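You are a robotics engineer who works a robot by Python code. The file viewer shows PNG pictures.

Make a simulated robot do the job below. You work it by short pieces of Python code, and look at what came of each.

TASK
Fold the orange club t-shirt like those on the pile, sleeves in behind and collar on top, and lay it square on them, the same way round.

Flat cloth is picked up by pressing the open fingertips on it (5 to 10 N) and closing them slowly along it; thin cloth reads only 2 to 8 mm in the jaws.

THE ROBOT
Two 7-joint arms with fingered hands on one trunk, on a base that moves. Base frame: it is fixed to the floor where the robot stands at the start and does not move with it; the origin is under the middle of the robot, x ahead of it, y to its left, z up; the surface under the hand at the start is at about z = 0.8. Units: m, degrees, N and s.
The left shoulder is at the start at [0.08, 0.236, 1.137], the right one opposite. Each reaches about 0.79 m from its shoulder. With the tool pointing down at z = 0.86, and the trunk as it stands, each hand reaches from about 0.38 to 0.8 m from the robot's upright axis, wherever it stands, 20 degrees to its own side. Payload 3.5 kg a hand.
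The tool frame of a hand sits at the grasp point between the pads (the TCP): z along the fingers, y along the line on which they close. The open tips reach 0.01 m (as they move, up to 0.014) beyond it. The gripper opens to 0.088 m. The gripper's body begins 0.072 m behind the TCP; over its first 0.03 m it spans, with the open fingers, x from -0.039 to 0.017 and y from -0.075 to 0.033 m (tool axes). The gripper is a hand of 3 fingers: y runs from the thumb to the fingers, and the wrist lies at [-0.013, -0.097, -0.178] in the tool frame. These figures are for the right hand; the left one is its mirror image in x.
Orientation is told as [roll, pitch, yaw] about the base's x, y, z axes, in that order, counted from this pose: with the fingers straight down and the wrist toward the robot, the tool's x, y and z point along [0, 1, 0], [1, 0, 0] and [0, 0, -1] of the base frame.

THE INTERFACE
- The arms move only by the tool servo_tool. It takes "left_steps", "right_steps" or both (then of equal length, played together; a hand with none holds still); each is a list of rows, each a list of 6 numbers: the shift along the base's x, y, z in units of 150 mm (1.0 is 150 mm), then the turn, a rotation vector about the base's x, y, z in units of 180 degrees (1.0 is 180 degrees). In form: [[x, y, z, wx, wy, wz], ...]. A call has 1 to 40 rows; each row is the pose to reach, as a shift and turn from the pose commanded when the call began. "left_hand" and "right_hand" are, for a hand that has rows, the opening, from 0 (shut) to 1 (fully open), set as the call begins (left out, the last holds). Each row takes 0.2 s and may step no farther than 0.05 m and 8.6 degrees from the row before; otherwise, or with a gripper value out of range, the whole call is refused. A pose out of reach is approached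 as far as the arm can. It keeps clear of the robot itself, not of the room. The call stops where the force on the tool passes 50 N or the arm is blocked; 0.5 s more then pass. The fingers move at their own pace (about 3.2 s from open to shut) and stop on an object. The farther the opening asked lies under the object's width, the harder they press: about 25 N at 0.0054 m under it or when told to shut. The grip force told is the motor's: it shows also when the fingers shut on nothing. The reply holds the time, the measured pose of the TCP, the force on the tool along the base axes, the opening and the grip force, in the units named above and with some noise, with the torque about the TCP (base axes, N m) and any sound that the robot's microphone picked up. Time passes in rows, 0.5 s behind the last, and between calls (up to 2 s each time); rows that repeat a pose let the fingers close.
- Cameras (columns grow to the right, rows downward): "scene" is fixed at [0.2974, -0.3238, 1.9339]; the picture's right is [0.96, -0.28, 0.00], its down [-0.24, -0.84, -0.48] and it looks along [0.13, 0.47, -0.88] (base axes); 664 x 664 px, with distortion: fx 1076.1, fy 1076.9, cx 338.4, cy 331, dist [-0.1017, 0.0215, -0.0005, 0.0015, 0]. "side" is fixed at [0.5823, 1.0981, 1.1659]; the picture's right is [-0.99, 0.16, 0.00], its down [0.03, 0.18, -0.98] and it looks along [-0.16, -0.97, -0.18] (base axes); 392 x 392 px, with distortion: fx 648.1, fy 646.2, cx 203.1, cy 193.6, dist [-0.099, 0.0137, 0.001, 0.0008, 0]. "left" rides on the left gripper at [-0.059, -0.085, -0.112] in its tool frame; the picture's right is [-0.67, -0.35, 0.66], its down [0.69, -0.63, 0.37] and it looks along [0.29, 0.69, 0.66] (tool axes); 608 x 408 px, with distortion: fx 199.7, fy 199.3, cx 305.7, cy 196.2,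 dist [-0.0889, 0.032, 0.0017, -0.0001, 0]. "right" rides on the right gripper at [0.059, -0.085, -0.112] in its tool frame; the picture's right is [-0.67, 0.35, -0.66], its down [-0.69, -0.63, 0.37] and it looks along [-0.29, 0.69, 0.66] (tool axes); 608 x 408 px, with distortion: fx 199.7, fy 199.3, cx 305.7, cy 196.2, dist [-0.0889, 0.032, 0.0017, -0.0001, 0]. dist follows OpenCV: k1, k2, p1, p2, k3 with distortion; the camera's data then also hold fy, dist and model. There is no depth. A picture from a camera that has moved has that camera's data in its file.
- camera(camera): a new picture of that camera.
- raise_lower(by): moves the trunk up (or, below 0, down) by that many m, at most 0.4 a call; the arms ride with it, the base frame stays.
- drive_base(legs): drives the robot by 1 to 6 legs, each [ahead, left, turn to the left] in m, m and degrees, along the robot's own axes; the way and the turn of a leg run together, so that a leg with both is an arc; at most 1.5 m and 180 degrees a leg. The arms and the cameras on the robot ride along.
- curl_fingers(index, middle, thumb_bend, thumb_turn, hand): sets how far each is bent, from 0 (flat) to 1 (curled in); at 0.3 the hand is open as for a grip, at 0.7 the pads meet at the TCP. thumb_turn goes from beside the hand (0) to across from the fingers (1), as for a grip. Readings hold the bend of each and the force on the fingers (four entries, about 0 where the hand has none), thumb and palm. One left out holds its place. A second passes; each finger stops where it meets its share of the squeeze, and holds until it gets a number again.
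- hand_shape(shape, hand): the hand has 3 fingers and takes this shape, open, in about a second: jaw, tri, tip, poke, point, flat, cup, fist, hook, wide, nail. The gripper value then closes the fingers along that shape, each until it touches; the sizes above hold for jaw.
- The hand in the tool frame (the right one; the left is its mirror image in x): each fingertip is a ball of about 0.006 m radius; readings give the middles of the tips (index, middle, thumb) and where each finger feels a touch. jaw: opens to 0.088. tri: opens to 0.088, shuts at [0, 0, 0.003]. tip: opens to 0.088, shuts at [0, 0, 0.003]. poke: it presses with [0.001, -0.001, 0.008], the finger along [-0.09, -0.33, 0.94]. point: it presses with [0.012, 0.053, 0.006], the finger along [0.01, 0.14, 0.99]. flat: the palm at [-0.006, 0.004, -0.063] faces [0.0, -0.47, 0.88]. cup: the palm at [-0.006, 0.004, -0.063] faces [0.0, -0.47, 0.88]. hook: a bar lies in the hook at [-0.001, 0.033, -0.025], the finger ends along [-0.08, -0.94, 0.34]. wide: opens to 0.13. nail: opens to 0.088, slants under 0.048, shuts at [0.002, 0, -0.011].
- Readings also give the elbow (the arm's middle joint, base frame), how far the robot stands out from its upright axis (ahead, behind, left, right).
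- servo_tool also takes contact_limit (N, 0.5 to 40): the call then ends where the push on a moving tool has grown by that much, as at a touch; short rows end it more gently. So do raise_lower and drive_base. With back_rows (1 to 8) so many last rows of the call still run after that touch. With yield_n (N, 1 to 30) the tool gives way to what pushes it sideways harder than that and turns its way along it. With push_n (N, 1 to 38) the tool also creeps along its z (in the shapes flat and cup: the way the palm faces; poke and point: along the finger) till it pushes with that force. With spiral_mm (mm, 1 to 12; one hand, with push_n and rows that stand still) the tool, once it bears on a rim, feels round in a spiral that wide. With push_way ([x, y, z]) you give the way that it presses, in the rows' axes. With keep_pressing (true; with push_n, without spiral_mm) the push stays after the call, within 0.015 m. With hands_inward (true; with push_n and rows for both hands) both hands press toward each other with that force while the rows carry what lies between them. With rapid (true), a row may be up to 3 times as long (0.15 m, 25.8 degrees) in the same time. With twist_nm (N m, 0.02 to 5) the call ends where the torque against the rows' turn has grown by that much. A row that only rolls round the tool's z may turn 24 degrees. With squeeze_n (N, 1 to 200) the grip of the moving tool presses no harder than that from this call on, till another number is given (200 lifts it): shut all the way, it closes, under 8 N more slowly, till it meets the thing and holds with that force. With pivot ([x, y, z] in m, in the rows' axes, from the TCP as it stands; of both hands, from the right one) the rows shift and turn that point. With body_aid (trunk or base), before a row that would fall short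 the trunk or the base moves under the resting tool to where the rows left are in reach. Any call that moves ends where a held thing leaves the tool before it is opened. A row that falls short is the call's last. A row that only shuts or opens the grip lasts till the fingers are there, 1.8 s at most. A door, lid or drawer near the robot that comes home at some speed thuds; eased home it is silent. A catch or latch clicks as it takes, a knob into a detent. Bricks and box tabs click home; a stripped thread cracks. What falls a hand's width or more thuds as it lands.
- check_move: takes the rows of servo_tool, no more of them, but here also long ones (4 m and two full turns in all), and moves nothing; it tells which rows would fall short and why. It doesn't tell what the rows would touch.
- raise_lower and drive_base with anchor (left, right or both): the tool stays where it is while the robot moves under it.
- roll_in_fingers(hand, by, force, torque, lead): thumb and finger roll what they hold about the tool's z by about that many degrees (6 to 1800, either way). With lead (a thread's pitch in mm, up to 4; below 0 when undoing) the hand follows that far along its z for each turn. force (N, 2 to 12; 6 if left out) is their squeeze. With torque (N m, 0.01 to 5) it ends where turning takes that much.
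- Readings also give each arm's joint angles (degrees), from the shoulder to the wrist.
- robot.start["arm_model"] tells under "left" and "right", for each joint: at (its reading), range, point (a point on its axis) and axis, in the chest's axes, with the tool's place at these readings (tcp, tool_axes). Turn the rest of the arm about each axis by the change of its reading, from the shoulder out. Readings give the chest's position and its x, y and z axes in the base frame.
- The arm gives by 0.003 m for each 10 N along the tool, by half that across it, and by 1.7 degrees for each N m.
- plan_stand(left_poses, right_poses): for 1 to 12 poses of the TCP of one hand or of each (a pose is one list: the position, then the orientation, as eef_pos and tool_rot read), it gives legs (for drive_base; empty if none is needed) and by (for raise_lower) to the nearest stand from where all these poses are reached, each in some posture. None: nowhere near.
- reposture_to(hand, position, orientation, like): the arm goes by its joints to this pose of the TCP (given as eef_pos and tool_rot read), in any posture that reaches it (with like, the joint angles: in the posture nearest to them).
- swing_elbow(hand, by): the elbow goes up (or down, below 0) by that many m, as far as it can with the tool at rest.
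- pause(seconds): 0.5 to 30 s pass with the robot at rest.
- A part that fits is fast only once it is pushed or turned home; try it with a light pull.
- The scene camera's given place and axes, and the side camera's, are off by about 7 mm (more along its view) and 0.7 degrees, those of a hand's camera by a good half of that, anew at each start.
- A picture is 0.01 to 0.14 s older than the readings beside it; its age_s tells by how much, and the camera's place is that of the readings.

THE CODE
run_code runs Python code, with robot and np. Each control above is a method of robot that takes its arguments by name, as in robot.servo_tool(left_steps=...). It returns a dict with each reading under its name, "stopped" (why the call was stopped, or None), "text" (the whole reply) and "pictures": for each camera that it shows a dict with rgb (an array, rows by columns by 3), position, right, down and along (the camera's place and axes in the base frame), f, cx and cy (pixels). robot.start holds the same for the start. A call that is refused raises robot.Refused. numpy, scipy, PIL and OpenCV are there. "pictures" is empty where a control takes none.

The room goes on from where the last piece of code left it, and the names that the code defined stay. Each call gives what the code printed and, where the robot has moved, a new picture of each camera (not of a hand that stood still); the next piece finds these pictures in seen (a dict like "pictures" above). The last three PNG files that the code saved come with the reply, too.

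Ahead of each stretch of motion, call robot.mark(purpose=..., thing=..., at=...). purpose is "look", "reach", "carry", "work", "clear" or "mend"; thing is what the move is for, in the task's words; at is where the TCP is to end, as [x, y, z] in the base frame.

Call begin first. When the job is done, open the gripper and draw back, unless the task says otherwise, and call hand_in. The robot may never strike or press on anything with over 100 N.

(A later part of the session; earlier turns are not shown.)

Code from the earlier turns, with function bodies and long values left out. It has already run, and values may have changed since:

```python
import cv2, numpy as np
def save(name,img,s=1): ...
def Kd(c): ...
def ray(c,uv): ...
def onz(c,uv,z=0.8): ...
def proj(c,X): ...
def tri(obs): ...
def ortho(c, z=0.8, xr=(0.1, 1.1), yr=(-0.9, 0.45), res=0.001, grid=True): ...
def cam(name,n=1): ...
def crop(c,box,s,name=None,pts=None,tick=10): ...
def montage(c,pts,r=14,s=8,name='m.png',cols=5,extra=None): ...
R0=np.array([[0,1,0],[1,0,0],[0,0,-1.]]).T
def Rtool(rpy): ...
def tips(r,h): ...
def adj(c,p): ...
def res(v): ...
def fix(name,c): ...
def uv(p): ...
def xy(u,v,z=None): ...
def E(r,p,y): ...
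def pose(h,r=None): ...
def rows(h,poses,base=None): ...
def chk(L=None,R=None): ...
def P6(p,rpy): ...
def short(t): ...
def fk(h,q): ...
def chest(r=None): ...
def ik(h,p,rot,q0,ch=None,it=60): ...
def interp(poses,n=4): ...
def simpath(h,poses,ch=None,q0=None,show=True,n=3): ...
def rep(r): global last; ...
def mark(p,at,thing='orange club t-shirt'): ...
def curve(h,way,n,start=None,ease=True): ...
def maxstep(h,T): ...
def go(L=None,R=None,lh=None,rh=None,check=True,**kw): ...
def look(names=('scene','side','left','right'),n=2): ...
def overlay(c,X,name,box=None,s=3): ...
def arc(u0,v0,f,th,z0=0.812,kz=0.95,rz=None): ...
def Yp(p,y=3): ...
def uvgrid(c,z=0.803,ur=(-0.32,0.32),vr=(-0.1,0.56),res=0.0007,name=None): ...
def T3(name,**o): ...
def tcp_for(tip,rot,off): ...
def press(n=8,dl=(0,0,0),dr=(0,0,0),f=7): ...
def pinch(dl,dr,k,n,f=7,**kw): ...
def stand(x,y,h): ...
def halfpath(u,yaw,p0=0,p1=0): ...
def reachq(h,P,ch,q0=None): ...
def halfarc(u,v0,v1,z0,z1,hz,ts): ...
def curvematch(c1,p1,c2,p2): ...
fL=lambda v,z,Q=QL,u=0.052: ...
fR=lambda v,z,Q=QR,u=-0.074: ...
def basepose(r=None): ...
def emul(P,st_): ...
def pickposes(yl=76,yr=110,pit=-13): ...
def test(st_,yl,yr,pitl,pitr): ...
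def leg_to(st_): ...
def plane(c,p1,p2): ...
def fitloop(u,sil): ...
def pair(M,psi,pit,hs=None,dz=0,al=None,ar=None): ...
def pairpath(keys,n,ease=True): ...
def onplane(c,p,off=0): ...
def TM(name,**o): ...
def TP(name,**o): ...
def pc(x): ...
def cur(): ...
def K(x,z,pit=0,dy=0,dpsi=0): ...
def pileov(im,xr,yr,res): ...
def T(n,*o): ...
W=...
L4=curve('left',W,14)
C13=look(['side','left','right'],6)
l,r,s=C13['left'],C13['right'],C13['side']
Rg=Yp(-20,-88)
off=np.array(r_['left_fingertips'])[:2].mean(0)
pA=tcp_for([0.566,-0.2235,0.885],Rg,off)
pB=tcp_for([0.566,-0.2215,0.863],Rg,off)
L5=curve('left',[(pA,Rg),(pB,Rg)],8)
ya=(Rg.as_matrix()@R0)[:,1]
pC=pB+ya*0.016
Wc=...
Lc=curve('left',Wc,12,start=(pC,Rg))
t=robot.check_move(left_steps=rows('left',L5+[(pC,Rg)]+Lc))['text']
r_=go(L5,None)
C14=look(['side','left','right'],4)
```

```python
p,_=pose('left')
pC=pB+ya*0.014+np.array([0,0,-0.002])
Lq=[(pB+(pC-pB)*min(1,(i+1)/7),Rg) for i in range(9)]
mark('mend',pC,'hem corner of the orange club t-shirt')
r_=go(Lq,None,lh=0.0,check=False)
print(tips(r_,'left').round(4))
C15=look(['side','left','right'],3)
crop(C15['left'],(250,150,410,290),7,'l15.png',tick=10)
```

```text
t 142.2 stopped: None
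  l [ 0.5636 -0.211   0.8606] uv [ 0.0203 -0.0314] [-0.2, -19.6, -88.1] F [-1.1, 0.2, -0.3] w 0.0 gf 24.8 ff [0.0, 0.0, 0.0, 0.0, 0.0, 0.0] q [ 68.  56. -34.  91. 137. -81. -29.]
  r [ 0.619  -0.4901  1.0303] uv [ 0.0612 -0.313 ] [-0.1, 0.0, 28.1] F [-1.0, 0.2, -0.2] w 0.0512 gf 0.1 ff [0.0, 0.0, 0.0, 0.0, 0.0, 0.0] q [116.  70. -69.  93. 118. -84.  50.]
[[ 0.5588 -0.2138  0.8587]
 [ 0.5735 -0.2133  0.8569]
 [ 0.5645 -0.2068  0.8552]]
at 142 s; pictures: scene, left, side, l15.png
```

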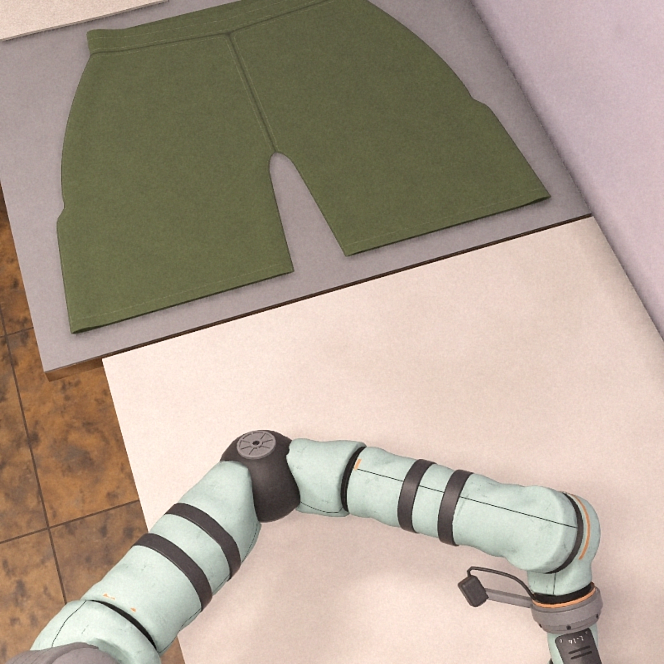

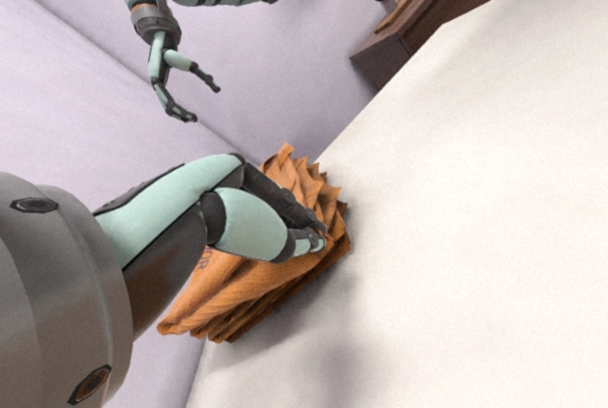

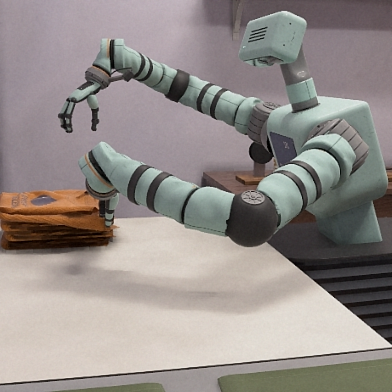

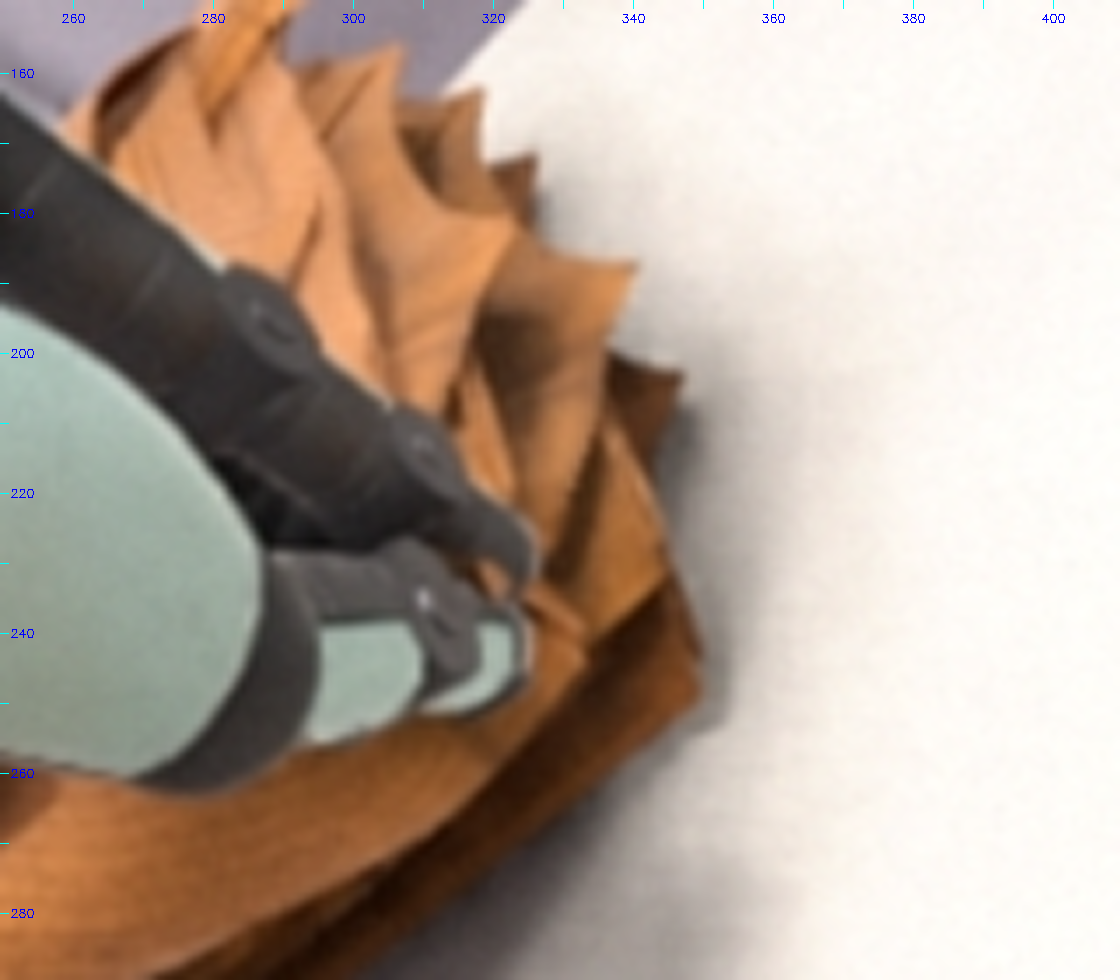

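```python
Wc=[(np.array([0.563,-0.219,0.876]),Yp(-12,-88)),(np.array([0.563,-0.238,0.885]),Yp(3,-88)),(np.array([0.563,-0.272,0.885]),Yp(25,-88))]
Lc=curve('left',Wc,12)
mark('mend',Wc[-1][0],'hem corner of the orange club t-shirt')
r_=go(Lc,None)
print(tips(r_,'left').round(4),r_['left_elbow'])
C16=look(['side','left','right'],4)
crop(C16['side'],(0,160,140,255),8,'s16.png',tick=5)
crop(C16['right'],(60,40,310,260),4.5,'r16.png')
crop(C16['left'],(230,150,430,350),5.5,'l16.png',tick=10)
```

```text
t 145.3 stopped: None
  l [ 0.5634 -0.2728  0.8855] uv [ 0.0169 -0.0931] [0.2, 25.0, -87.8] F [-1.0, -0.8, 0.5] w 0.0 gf 24.6 ff [0.1, 0.1, 0.0, 0.0, 0.0, 0.0] q [ 104.   42.  -64.   82.  130. -107.    8.]
  r [ 0.6191 -0.4909  1.0301] uv [ 0.0612 -0.3138] [-0.1, -0.1, 28.1] F [-1.5, 0.2, 0.1] w 0.0512 gf 0.1 ff [0.0, 0.0, 0.1, 0.0, 0.0, 0.1] q [116.  70. -69.  93. 118. -84.  50.]
[[ 0.5585 -0.2735  0.8823]
 [ 0.5726 -0.2709  0.8833]
 [ 0.5642 -0.2673  0.8845]] [0.411, -0.023, 1.046]
at 146 s; pictures: scene, left, side, s16.png, r16.png, l16.png
```

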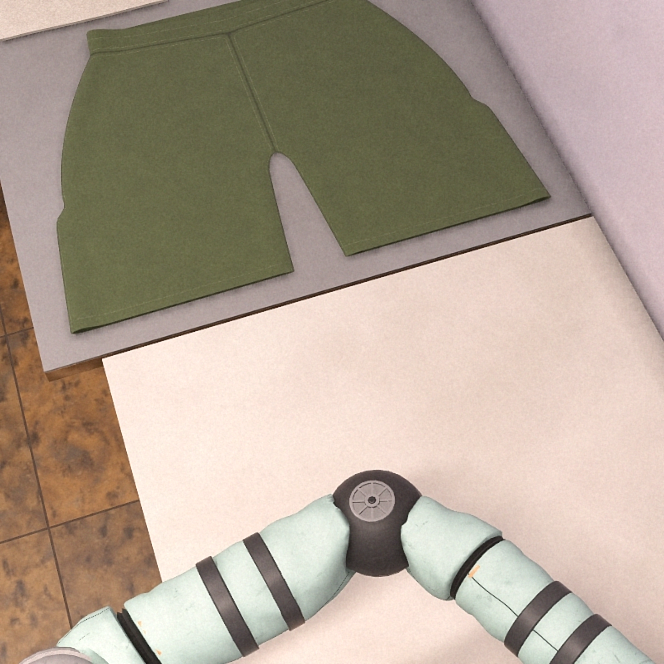

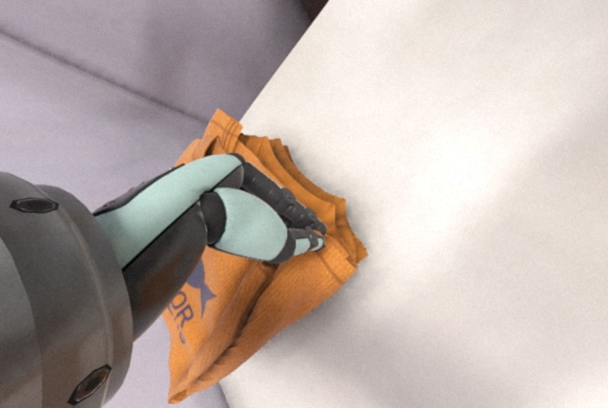

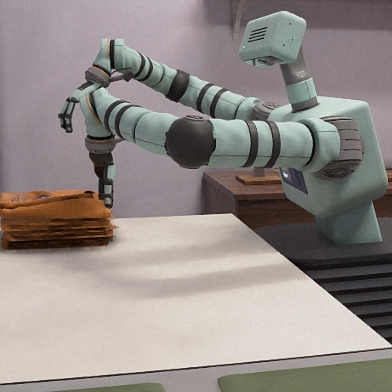

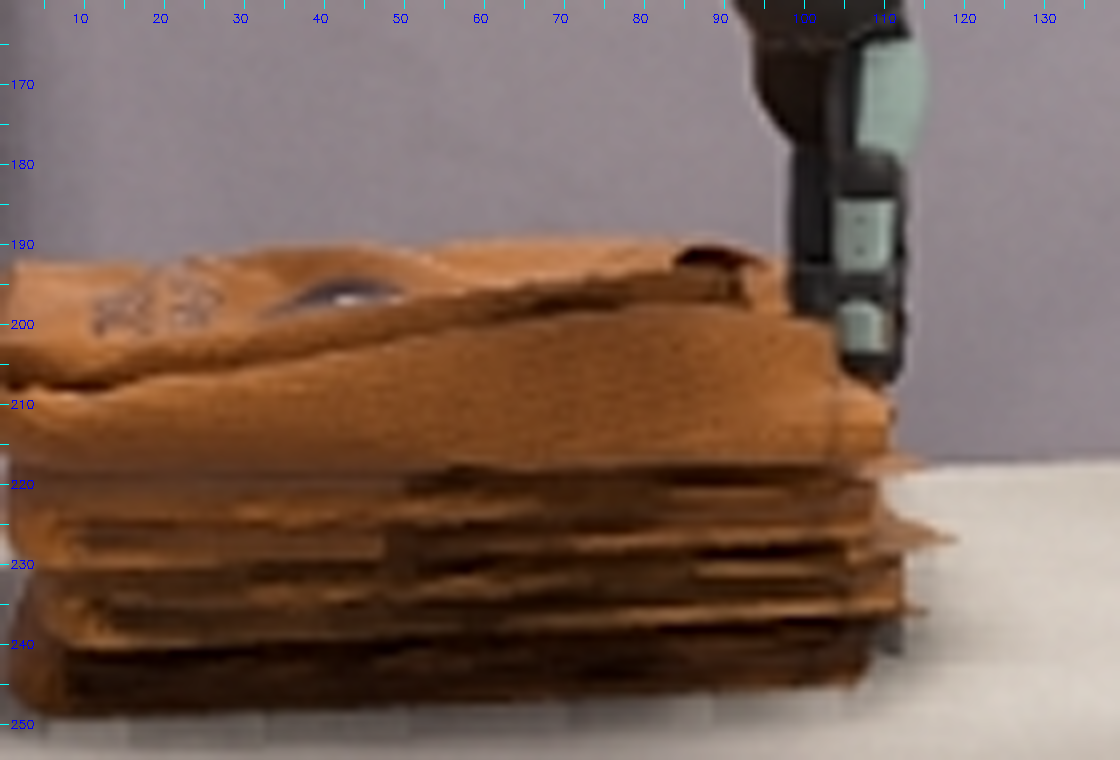

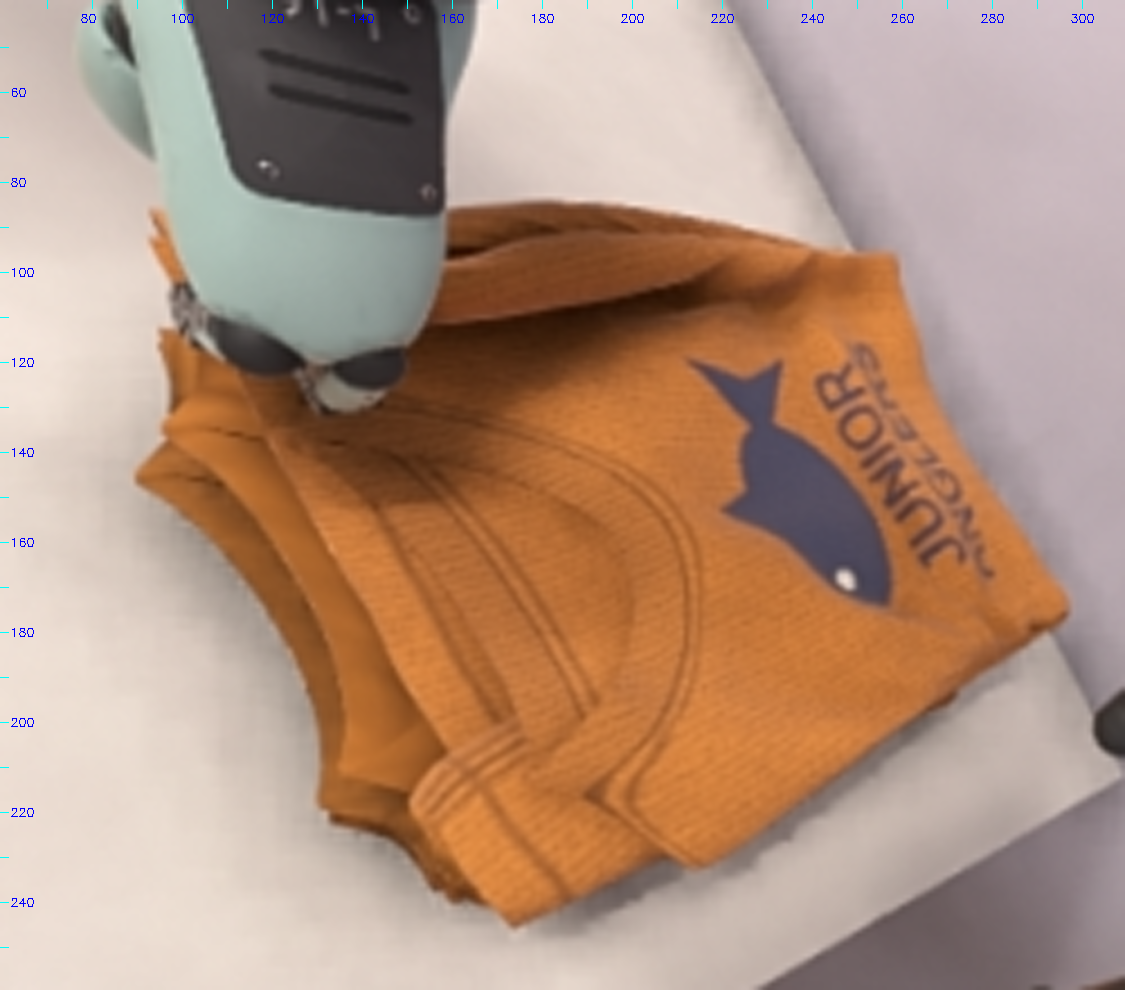

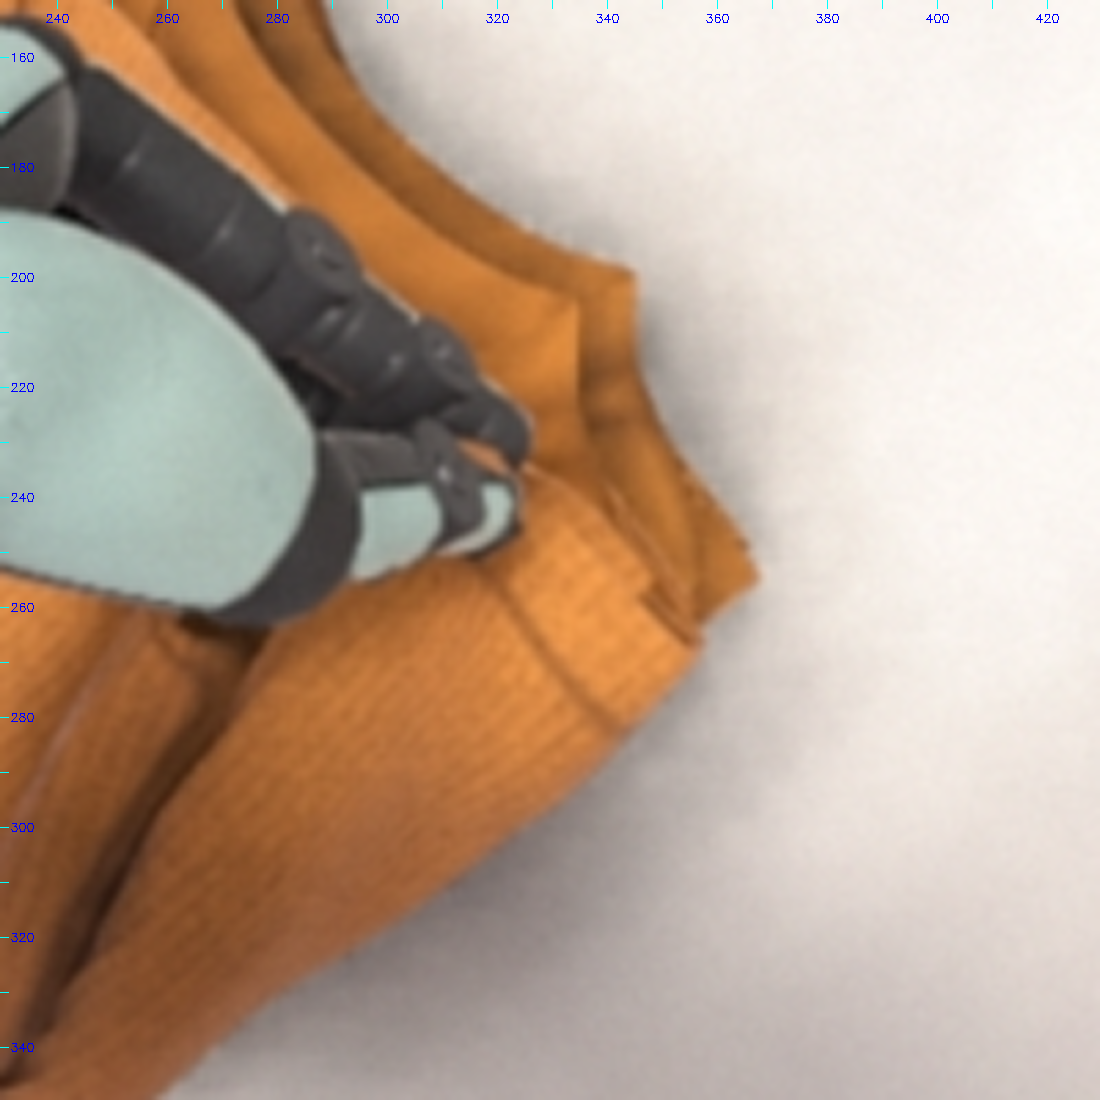

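```python
print(pose('left')[0],pose('right')[0])
C17=look(['side','left','right'],6)
crop(C17['side'],(0,170,125,250),9,'s17.png',tick=5)
crop(C17['right'],(85,65,275,150),6,'r17.png',tick=5)
crop(C17['left'],(150,220,380,408),5,'l17.png',tick=10)
```

```text
[ 0.5634 -0.2728  0.8855] [ 0.6191 -0.4909  1.0301]
at 150 s; pictures: s17.png, r17.png, l17.png
```

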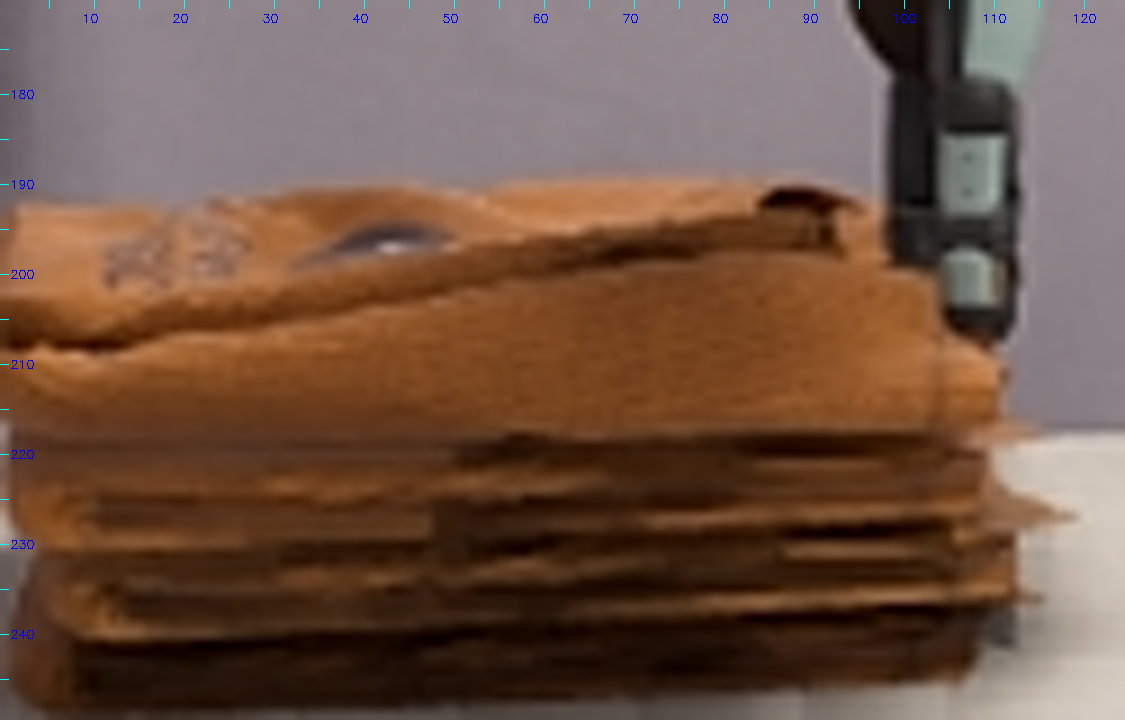

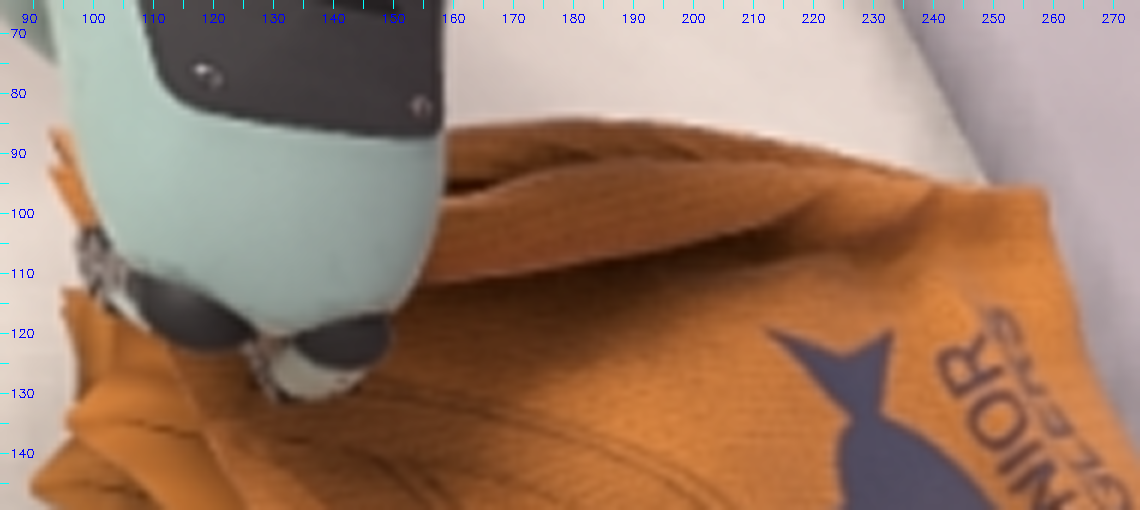

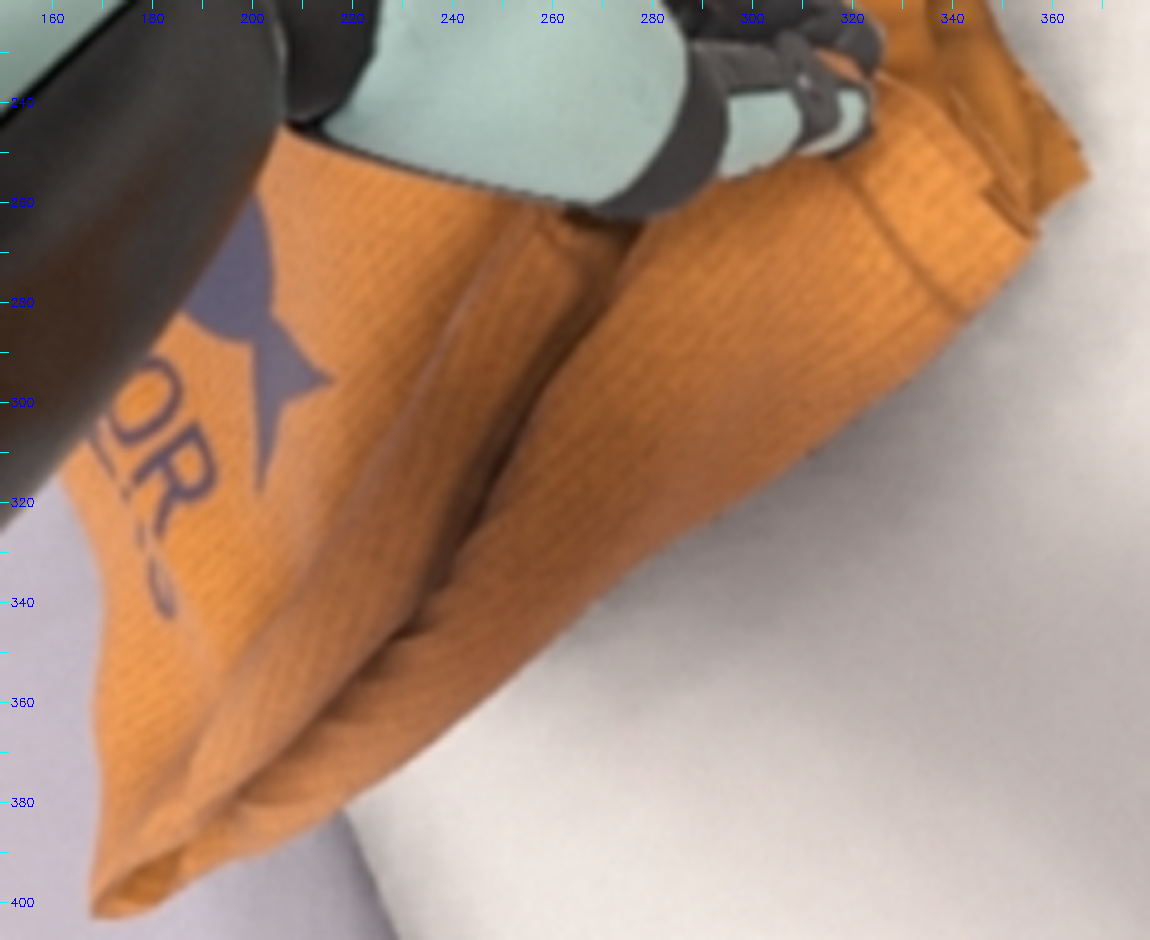

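```python
l,r,s=C17['left'],C17['right'],C17['side']
print(l['position'],r['position'])
def cm(c1,p1,c2,p2):
    p2=np.array(p2,float);t=np.linspace(0,len(p2)-1,400)
    q=np.c_[np.interp(t,np.arange(len(p2)),p2[:,0]),np.interp(t,np.arange(len(p2)),p2[:,1])]
    for p in p1:
        best=min(((sum(tri([(c1,p),(c2,k)])[1]),tuple(k)) for k in q[::2]))
        X,e=tri([(c1,p),(c2,best[1])]);print('  ',p,np.round(best[1]),X.round(4),e)
print('ridge crest: right inner edge vs side top')
cm(r,[(158,112),(170,110.5),(185,108),(200,104.5),(212,101)],s,[(95,193.5),(80,193.5),(60,196),(45,198),(30,200),(10,202)])
print('ridge crest: right inner edge vs left crest')
cm(r,[(158,112),(170,110.5),(185,108),(200,104.5),(212,101)],l,[(262,250),(255,260),(232,300),(212,335),(192,365),(180,385)])
print('ridge outer: right light line vs left')
cm(r,[(160,98),(172,94),(185,92),(200,91)],l,[(268,262),(266,276),(252,300),(236,335),(215,360)])
print('flap top: right vs side')
cm(r,[(160,86),(172,84.5),(185,84),(200,85),(215,88)],s,[(100,199.5),(92,198),(75,198),(60,200),(45,203),(30,206),(10,209)])
print('flap top: right vs left')
cm(r,[(160,86),(172,84.5),(185,84),(200,85),(215,88)],l,[(282,260),(277,267),(257,300),(238,337),(228,347),(205,375)])
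print('outer edge left cam',onz(l,[(356,267),(330,294),(300,318),(270,338),(240,364),(215,383)],0.866).round(3))
print('fish tail',T('tail',(l,(217,296)),(r,(212,119))))
```

```text
[ 0.5053 -0.2459  1.0165] [ 0.5157 -0.4785  1.1396]
ridge crest: right inner edge vs side top
   (158, 112) [ 89. 194.] [ 0.6013 -0.2897  0.9047] [0.0, 0.0]
   (170, 110.5) [ 82. 194.] [ 0.6156 -0.2869  0.9055] [0.0002, 0.0002]
   (185, 108) [ 72. 194.] [ 0.6356 -0.2811  0.9052] [0.0001, 0.0001]
   (200, 104.5) [ 61. 196.] [ 0.6595 -0.2721  0.9045] [0.0, 0.0]
   (212, 101) [ 50. 197.] [ 0.6815 -0.2627  0.9038] [0.0001, 0.0001]
ridge crest: right inner edge vs left crest
   (158, 112) [258. 255.] [ 0.604  -0.2837  0.8973] [0.0, 0.0]
   (170, 110.5) [249. 270.] [ 0.6192 -0.2799  0.897 ] [0.0002, 0.0002]
   (185, 108) [238. 290.] [ 0.6402 -0.2738  0.8969] [0.0002, 0.0002]
   (200, 104.5) [225. 312.] [ 0.6636 -0.2663  0.8981] [0.0002, 0.0002]
   (212, 101) [214. 332.] [ 0.6842 -0.2592  0.9001] [0.0, 0.0]
ridge outer: right light line vs left
   (160, 98) [261. 284.] [ 0.6111 -0.2649  0.9016] [0.0001, 0.0001]
   (172, 94) [251. 303.] [ 0.6265 -0.2586  0.9043] [0.0001, 0.0001]
   (185, 92) [241. 323.] [ 0.6458 -0.2511  0.9032] [0.0, 0.0]
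   (200, 91) [229. 344.] [ 0.6698 -0.2445  0.9024] [0.0001, 0.0001]
flap top: right vs side
   (160, 86) [ 81. 198.] [ 0.6159 -0.2468  0.9036] [0.0001, 0.0001]
   (172, 84.5) [ 74. 198.] [ 0.6314 -0.2422  0.9046] [0.0, 0.0]
   (185, 84) [ 64. 199.] [ 0.6505 -0.2364  0.9036] [0.0001, 0.0001]
   (200, 85) [ 52. 202.] [ 0.6751 -0.2308  0.9009] [0.0002, 0.0002]
   (215, 88) [ 39. 204.] [ 0.7025 -0.2276  0.8966] [0.0001, 0.0001]
flap top: right vs left
   (160, 86) [256. 301.] [ 0.6118 -0.2562  0.913 ] [0.0001, 0.0001]
   (172, 84.5) [247. 320.] [ 0.6274 -0.2504  0.9129] [0.0, 0.0]
   (185, 84) [237. 338.] [ 0.6459 -0.2445  0.9114] [0.0, 0.0]
   (200, 85) [223. 354.] [ 0.6681 -0.2414  0.9111] [0.0, 0.0]
   (215, 88) [212. 367.] [ 0.6949 -0.2377  0.9063] [0.0, 0.0]
outer edge left cam [[ 0.559 -0.235  0.866]
 [ 0.589 -0.23   0.866]
 [ 0.626 -0.227  0.866]
 [ 0.667 -0.227  0.866]
 [ 0.72  -0.222  0.866]
 [ 0.769 -0.22   0.866]]
tail [ 0.6789 -0.2845  0.8878] [0.0006, 0.0006]
fish tail [ 0.6789 -0.2845  0.8878]
at 150 s; pictures: none, as the robot has not moved
```

```python
pl,rl=pose('left')
tipL=np.array([0.5634,-0.2712,0.8835])
RL2=Yp(-3,-88); pl2=tcp_for(tipL,RL2,[0,0,0.003])
for yaw in (80,90,100):
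  for px in (0.645,):
    Rr=Yp(-25,yaw)
    seq=[(np.array([px,-0.30,0.93]),Rr),(np.array([px,-0.274,0.899]),Rr),(np.array([px,-0.262,0.935]),Rr),(np.array([px,-0.238,0.935]),Rr),(np.array([px,-0.232,0.895]),Rr),(np.array([px,-0.205,0.895]),Rr)]
    Ra=curve('right',[(np.array([0.635,-0.38,0.99]),Yp(-12,(28+yaw)/2+8)),seq[0]],14)+seq[1:]
    La=curve('left',[(pl2,RL2)],10)+[(pl2,RL2)]*(len(Ra)-10)
    print(yaw,px,robot.check_move(left_steps=rows('left',La),right_steps=rows('right',Ra))['text'][:700]);print()
```

```text
80 0.645 every row is in reach
left fingertips at the last pose, as now bent (base frame): [[0.558, -0.272, 0.883], [0.573, -0.27, 0.883], [0.564, -0.266, 0.883]]
right fingertips at the last pose, as now bent (base frame): [[0.646, -0.173, 0.906], [0.66, -0.175, 0.905], [0.641, -0.232, 0.879]]

90 0.645 every row is in reach
left fingertips at the last pose, as now bent (base frame): [[0.558, -0.272, 0.883], [0.573, -0.27, 0.883], [0.564, -0.266, 0.883]]
right fingertips at the last pose, as now bent (base frame): [[0.641, -0.173, 0.906], [0.655, -0.173, 0.905], [0.646, -0.233, 0.879]]

100 0.645 right hand would fall short: row 19 (row 19: the arm is stretched; short by 0.009 m and 0.0 degrees; no clear posture reaches the last pose from here; it does with the base 0.071 m ahead and 0.071 to the left; it does with the tool turned by [2.0, -13.0, -6.0] degrees about the base axes; with body_aid the robot looks for a place from which the rows are in reach)
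left fingertips at the last pose, as now bent (base frame): [[0.558, -0.272, 0.883], [0.573, -0.27, 0.883], [0.564, -0.266, 0.883]]
right fingertips at the last pose, as now bent (base frame): [[0.636, -0.175, 0.906], [0.649, -0.172, 0.905], [0.651, -0.232, 0.879]]
at 152 s; pictures: scene, side
```

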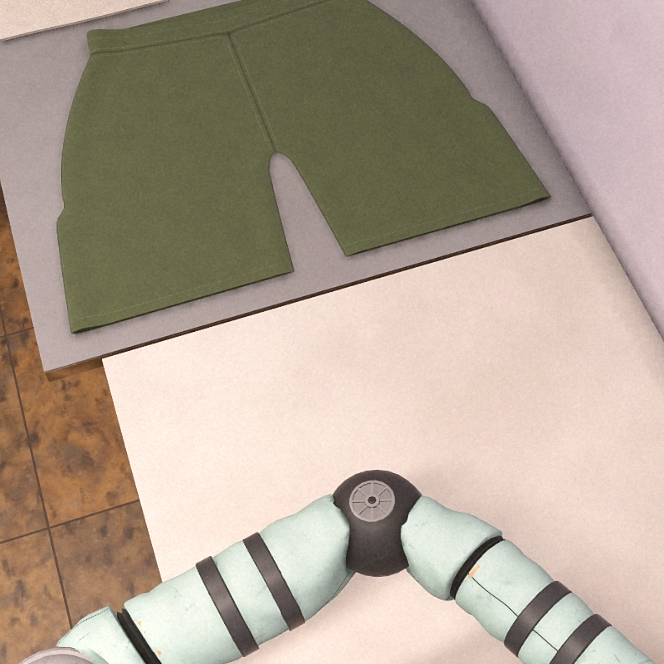

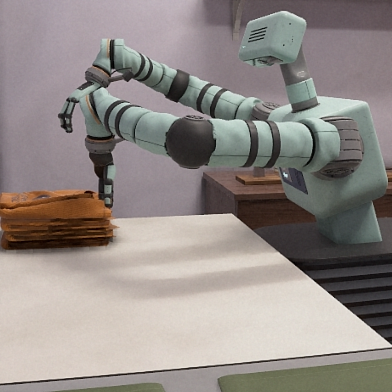

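```python
Rr=Yp(-25,88)
pH=np.array([0.645,-0.298,0.922])
Ra=curve('right',[(np.array([0.638,-0.385,0.985]),Yp(-14,66)),(pH,Rr)],15)
La=curve('left',[(pl2,RL2)],10)+[(pl2,RL2)]*5
mark('mend',pH,'left edge of the orange club t-shirt')
r_=go(La,Ra,rh=0.33)
print(tips(r_,'left').round(4),r_['left_elbow']);print(tips(r_,'right').round(4),r_['right_elbow'])
C18=look(['side','left','right'],5)
crop(C18['side'],(0,150,135,250),8,'s18.png',tick=5)
crop(C18['right'],(190,150,400,330),5.5,'r18.png',tick=10)
crop(C18['left'],(150,100,380,380),4,'l18.png',tick=10)
```

```text
t 156.4 stopped: None
  l [ 0.5633 -0.2701  0.8861] uv [ 0.0169 -0.0904] [-0.2, -2.9, -87.7] F [-0.7, 1.2, 1.8] w 0.0 gf 25.3 ff [0.1, 0.0, 0.0, 0.0, 0.0, 0.0] q [ 87.  50. -47.  91. 128. -87.  -8.]
  r [ 0.6465 -0.2975  0.9222] uv [ 0.0986 -0.1221] [0.2, -25.0, 88.0] F [-3.7, -0.9, 0.5] w 0.0285 gf 0.1 ff [0.0, 0.0, 0.1, 0.0, 0.1, 0.0] q [ 93.  35. -46.  62. 137. -74. -32.]
[[ 0.5584 -0.2711  0.8835]
 [ 0.5726 -0.2694  0.8833]
 [ 0.5633 -0.2654  0.8842]] [0.384, 0.042, 0.983]
[[ 0.6422 -0.2779  0.9279]
 [ 0.657  -0.2785  0.9275]
 [ 0.6454 -0.3159  0.9122]] [0.422, -0.625, 0.981]
at 158 s; pictures: scene, right, left, side, s18.png, r18.png, l18.png
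```

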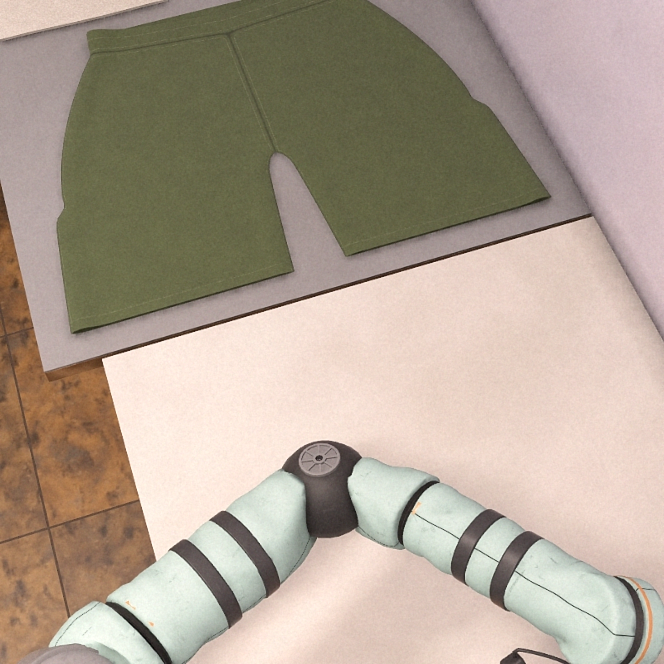

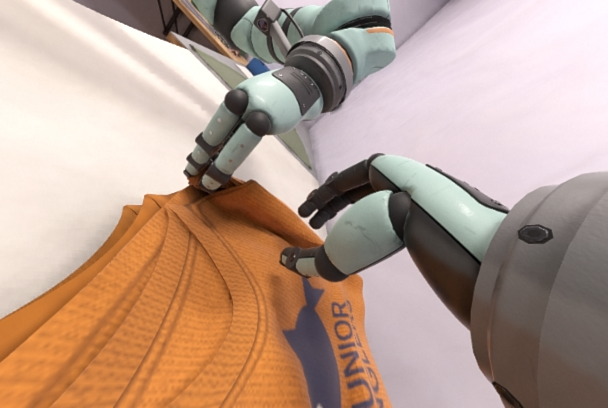

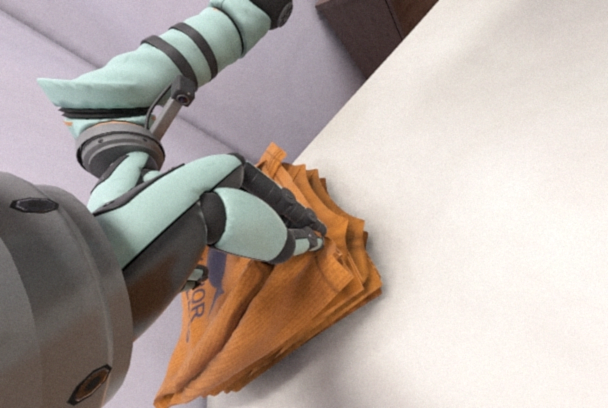

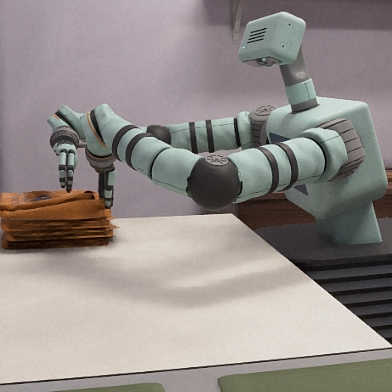

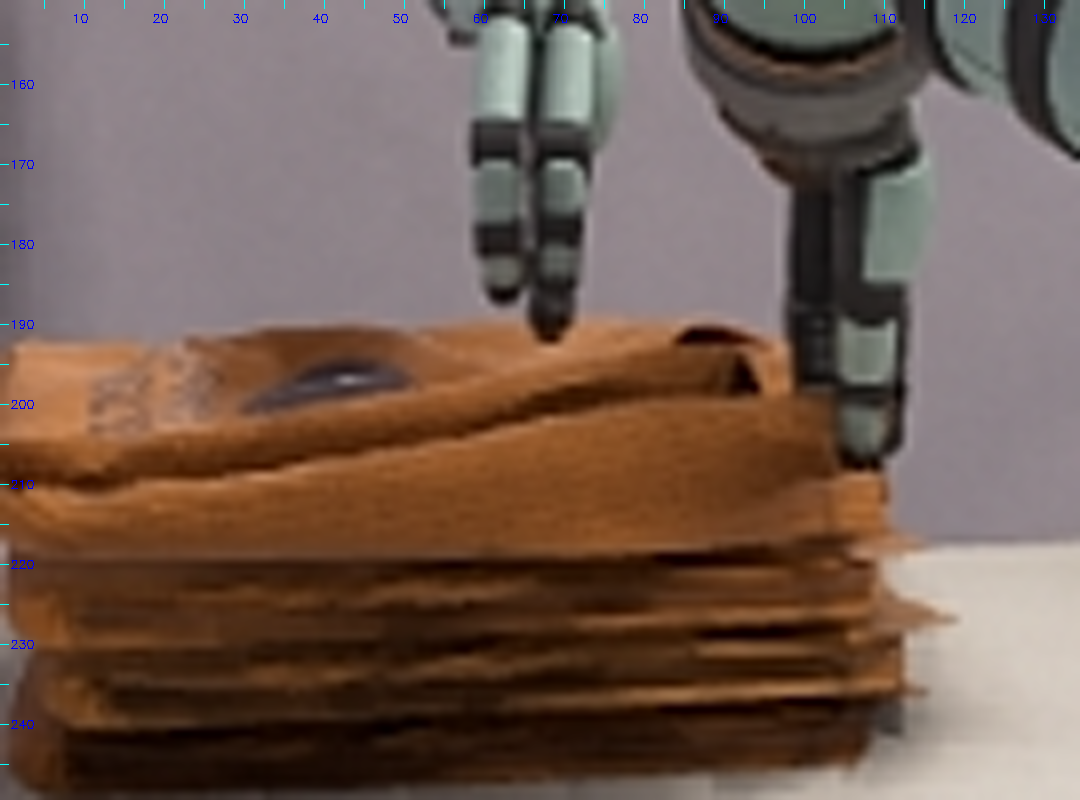

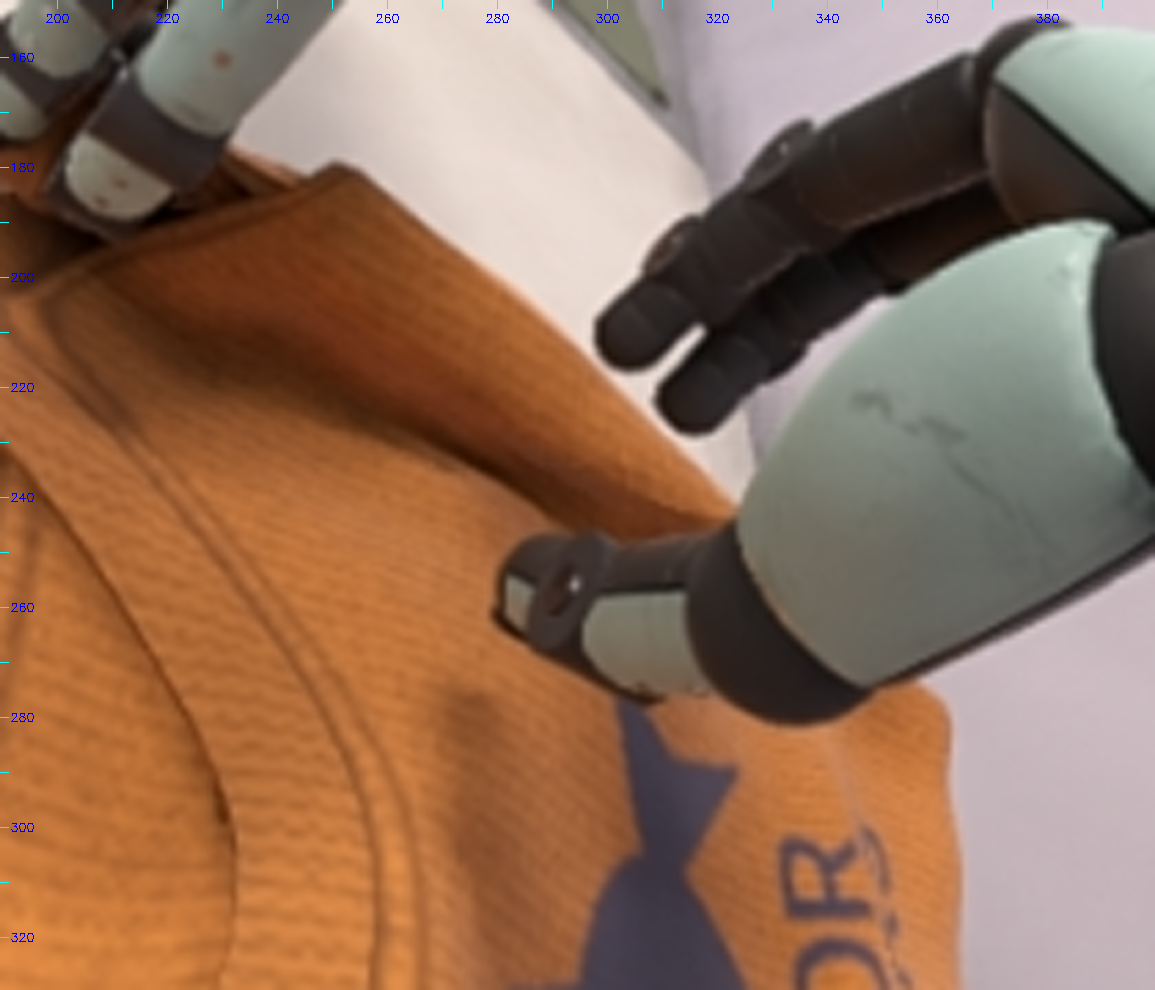

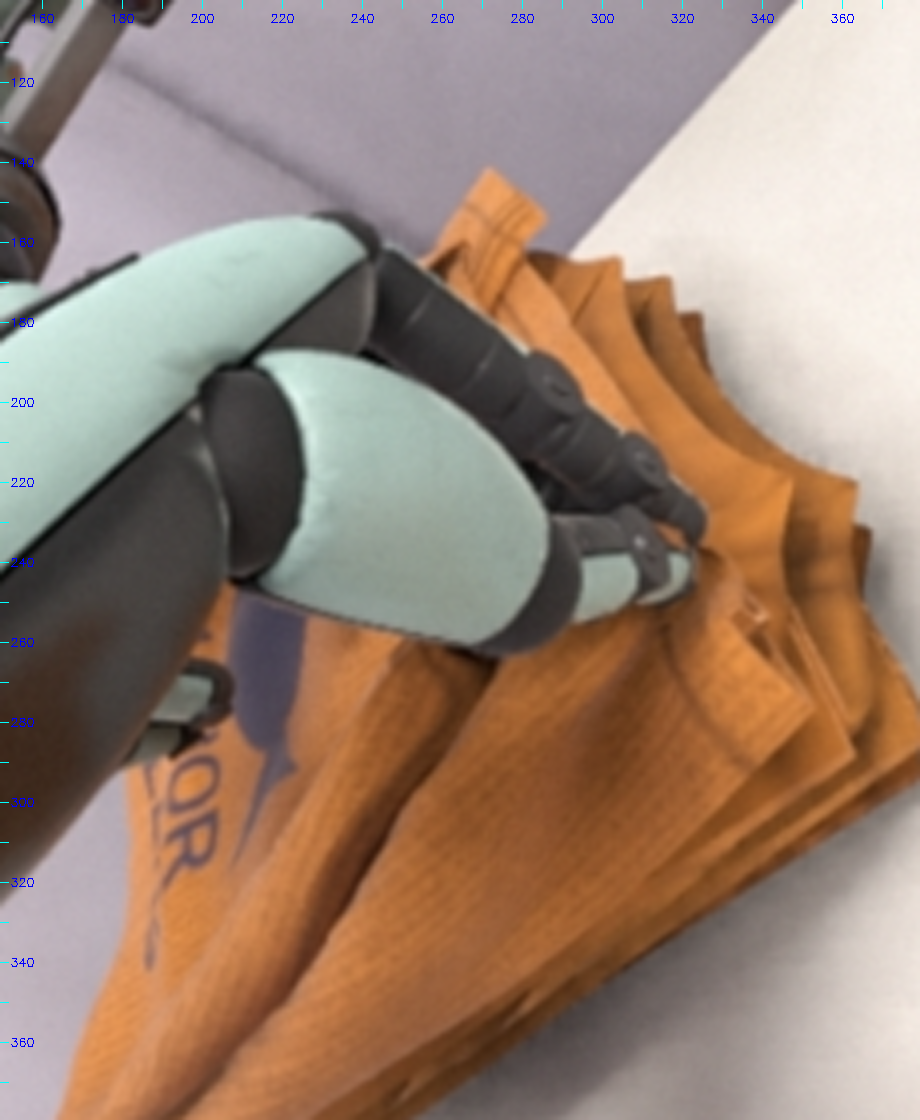

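```python
print(pose('left')[0],pose('right')[0])
l,r,s=C18['left'],C18['right'],C18['side']
print(l['position'],r['position'])
T('shoulder corner',(r,(251,179.5)),(s,(91,193)))
T('shoulder corner rl',(r,(251,179.5)),(l,(248,260)))
rp=[(256,181),(270,192),(285,203),(300,217),(315,233),(322,241)]
print('crest right vs side')
cm(r,rp,s,[(93,192.5),(85,192.5),(78,193),(70,195),(60,197),(45,200),(30,203),(10,205)])
print('crest right vs left')
cm(r,rp,l,[(252,255),(245,263),(234,283),(220,307),(203,335),(185,360),(172,378)])
print('flap top left vs side')
cm(l,[(273,266),(262,283),(248,302),(236,325),(222,348)],s,[(102,199),(90,199),(80,199),(70,201),(60,203.5),(45,206),(30,208.5),(10,211)])
print('valley (right cam) at z .880,.885',onz(r,[(230,214),(255,226),(280,238),(295,246)],0.882).round(3))
```

```text
[ 0.5633 -0.2701  0.8861] [ 0.6465 -0.2975  0.9222]
[ 0.5036 -0.1856  0.9892] [ 0.5831 -0.4181  0.9861]
shoulder corner [ 0.5955 -0.2645  0.9103] [0.0005, 0.0005]
shoulder corner rl [ 0.5973 -0.2651  0.9132] [0.0033, 0.0033]
crest right vs side
   (256, 181) [ 90. 192.] [ 0.5989 -0.2633  0.9118] [0.0001, 0.0001]
   (270, 192) [ 82. 193.] [ 0.6143 -0.2611  0.9122] [0.0, 0.0]
   (285, 203) [ 73. 194.] [ 0.6333 -0.2533  0.9107] [0.0001, 0.0001]
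   (300, 217) [ 62. 197.] [ 0.6565 -0.2469  0.9076] [0.0001, 0.0001]
   (315, 233) [ 48. 199.] [ 0.6846 -0.2416  0.9035] [0.0001, 0.0001]
   (322, 241) [ 41. 201.] [ 0.6987 -0.2404  0.9014] [0.0001, 0.0001]
crest right vs left
   (256, 181) [251. 256.] [ 0.5985 -0.2669  0.9135] [0.0, 0.0]
   (270, 192) [239. 274.] [ 0.6141 -0.2627  0.913 ] [0.0001, 0.0001]
   (285, 203) [227. 295.] [ 0.6323 -0.2562  0.912 ] [0.0, 0.0]
   (300, 217) [214. 316.] [ 0.6548 -0.2508  0.9094] [0.0, 0.0]
   (315, 233) [201. 337.] [ 0.6818 -0.2463  0.9056] [0.0, 0.0]
   (322, 241) [195. 346.] [ 0.6957 -0.2451  0.9037] [0.0001, 0.0001]
flap top left vs side
   (273, 266) [ 91. 199.] [ 0.5952 -0.2605  0.8981] [0.0001, 0.0001]
   (262, 283) [ 86. 199.] [ 0.6074 -0.2539  0.8998] [0.0001, 0.0001]
   (248, 302) [ 77. 200.] [ 0.6248 -0.2486  0.9001] [0.0001, 0.0001]
   (236, 325) [ 67. 202.] [ 0.6449 -0.2411  0.8977] [0.0, 0.0]
   (222, 348) [ 54. 204.] [ 0.6717 -0.2349  0.8938] [0.0001, 0.0001]
valley (right cam) at z .880,.885 [[ 0.602 -0.28   0.882]
 [ 0.626 -0.271  0.882]
 [ 0.656 -0.26   0.882]
 [ 0.677 -0.253  0.882]]
at 158 s; pictures: none, as the robot has not moved
```

```python
Rr=Yp(-25,90)
p1=np.array([0.643,-0.2565,0.8995])
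Ra=curve('right',[(np.array([0.644,-0.264,0.918]),Rr),(p1,Rr)],7)
mark('mend',p1,'left edge of the orange club t-shirt')
r_=go(None,Ra)
print(tips(r_,'right').round(4))
C19=look(['side','left','right'],4)
crop(C19['side'],(20,160,125,240),10,'s19.png',tick=5)
crop(C19['right'],(190,150,400,330),5.5,'r19.png',tick=10)
crop(C19['left'],(160,230,320,380),7,'l19.png',tick=10)
```

```text
t 159.9 stopped: None
  l [ 0.5632 -0.27    0.8863] uv [ 0.0168 -0.0903] [-0.2, -2.9, -87.7] F [-0.8, 0.8, 1.5] w 0.0 gf 25.1 ff [0.0, 0.0, 0.0, 0.0, 0.0, 0.0] q [ 87.  50. -47.  91. 128. -87.  -8.]
  r [ 0.6429 -0.256   0.8991] uv [ 0.0972 -0.0804] [0.0, -24.8, 89.7] F [-1.2, -0.9, -0.4] w 0.0285 gf 0.0 ff [0.0, 0.1, 0.0, 0.0, 0.0, 0.0] q [ 93.  28. -47.  57. 134. -72. -35.]
[[ 0.638  -0.2365  0.9047]
 [ 0.6528 -0.2367  0.9043]
 [ 0.6423 -0.2744  0.8892]]
at 160 s; pictures: scene, right, side, s19.png, r19.png, l19.png
```

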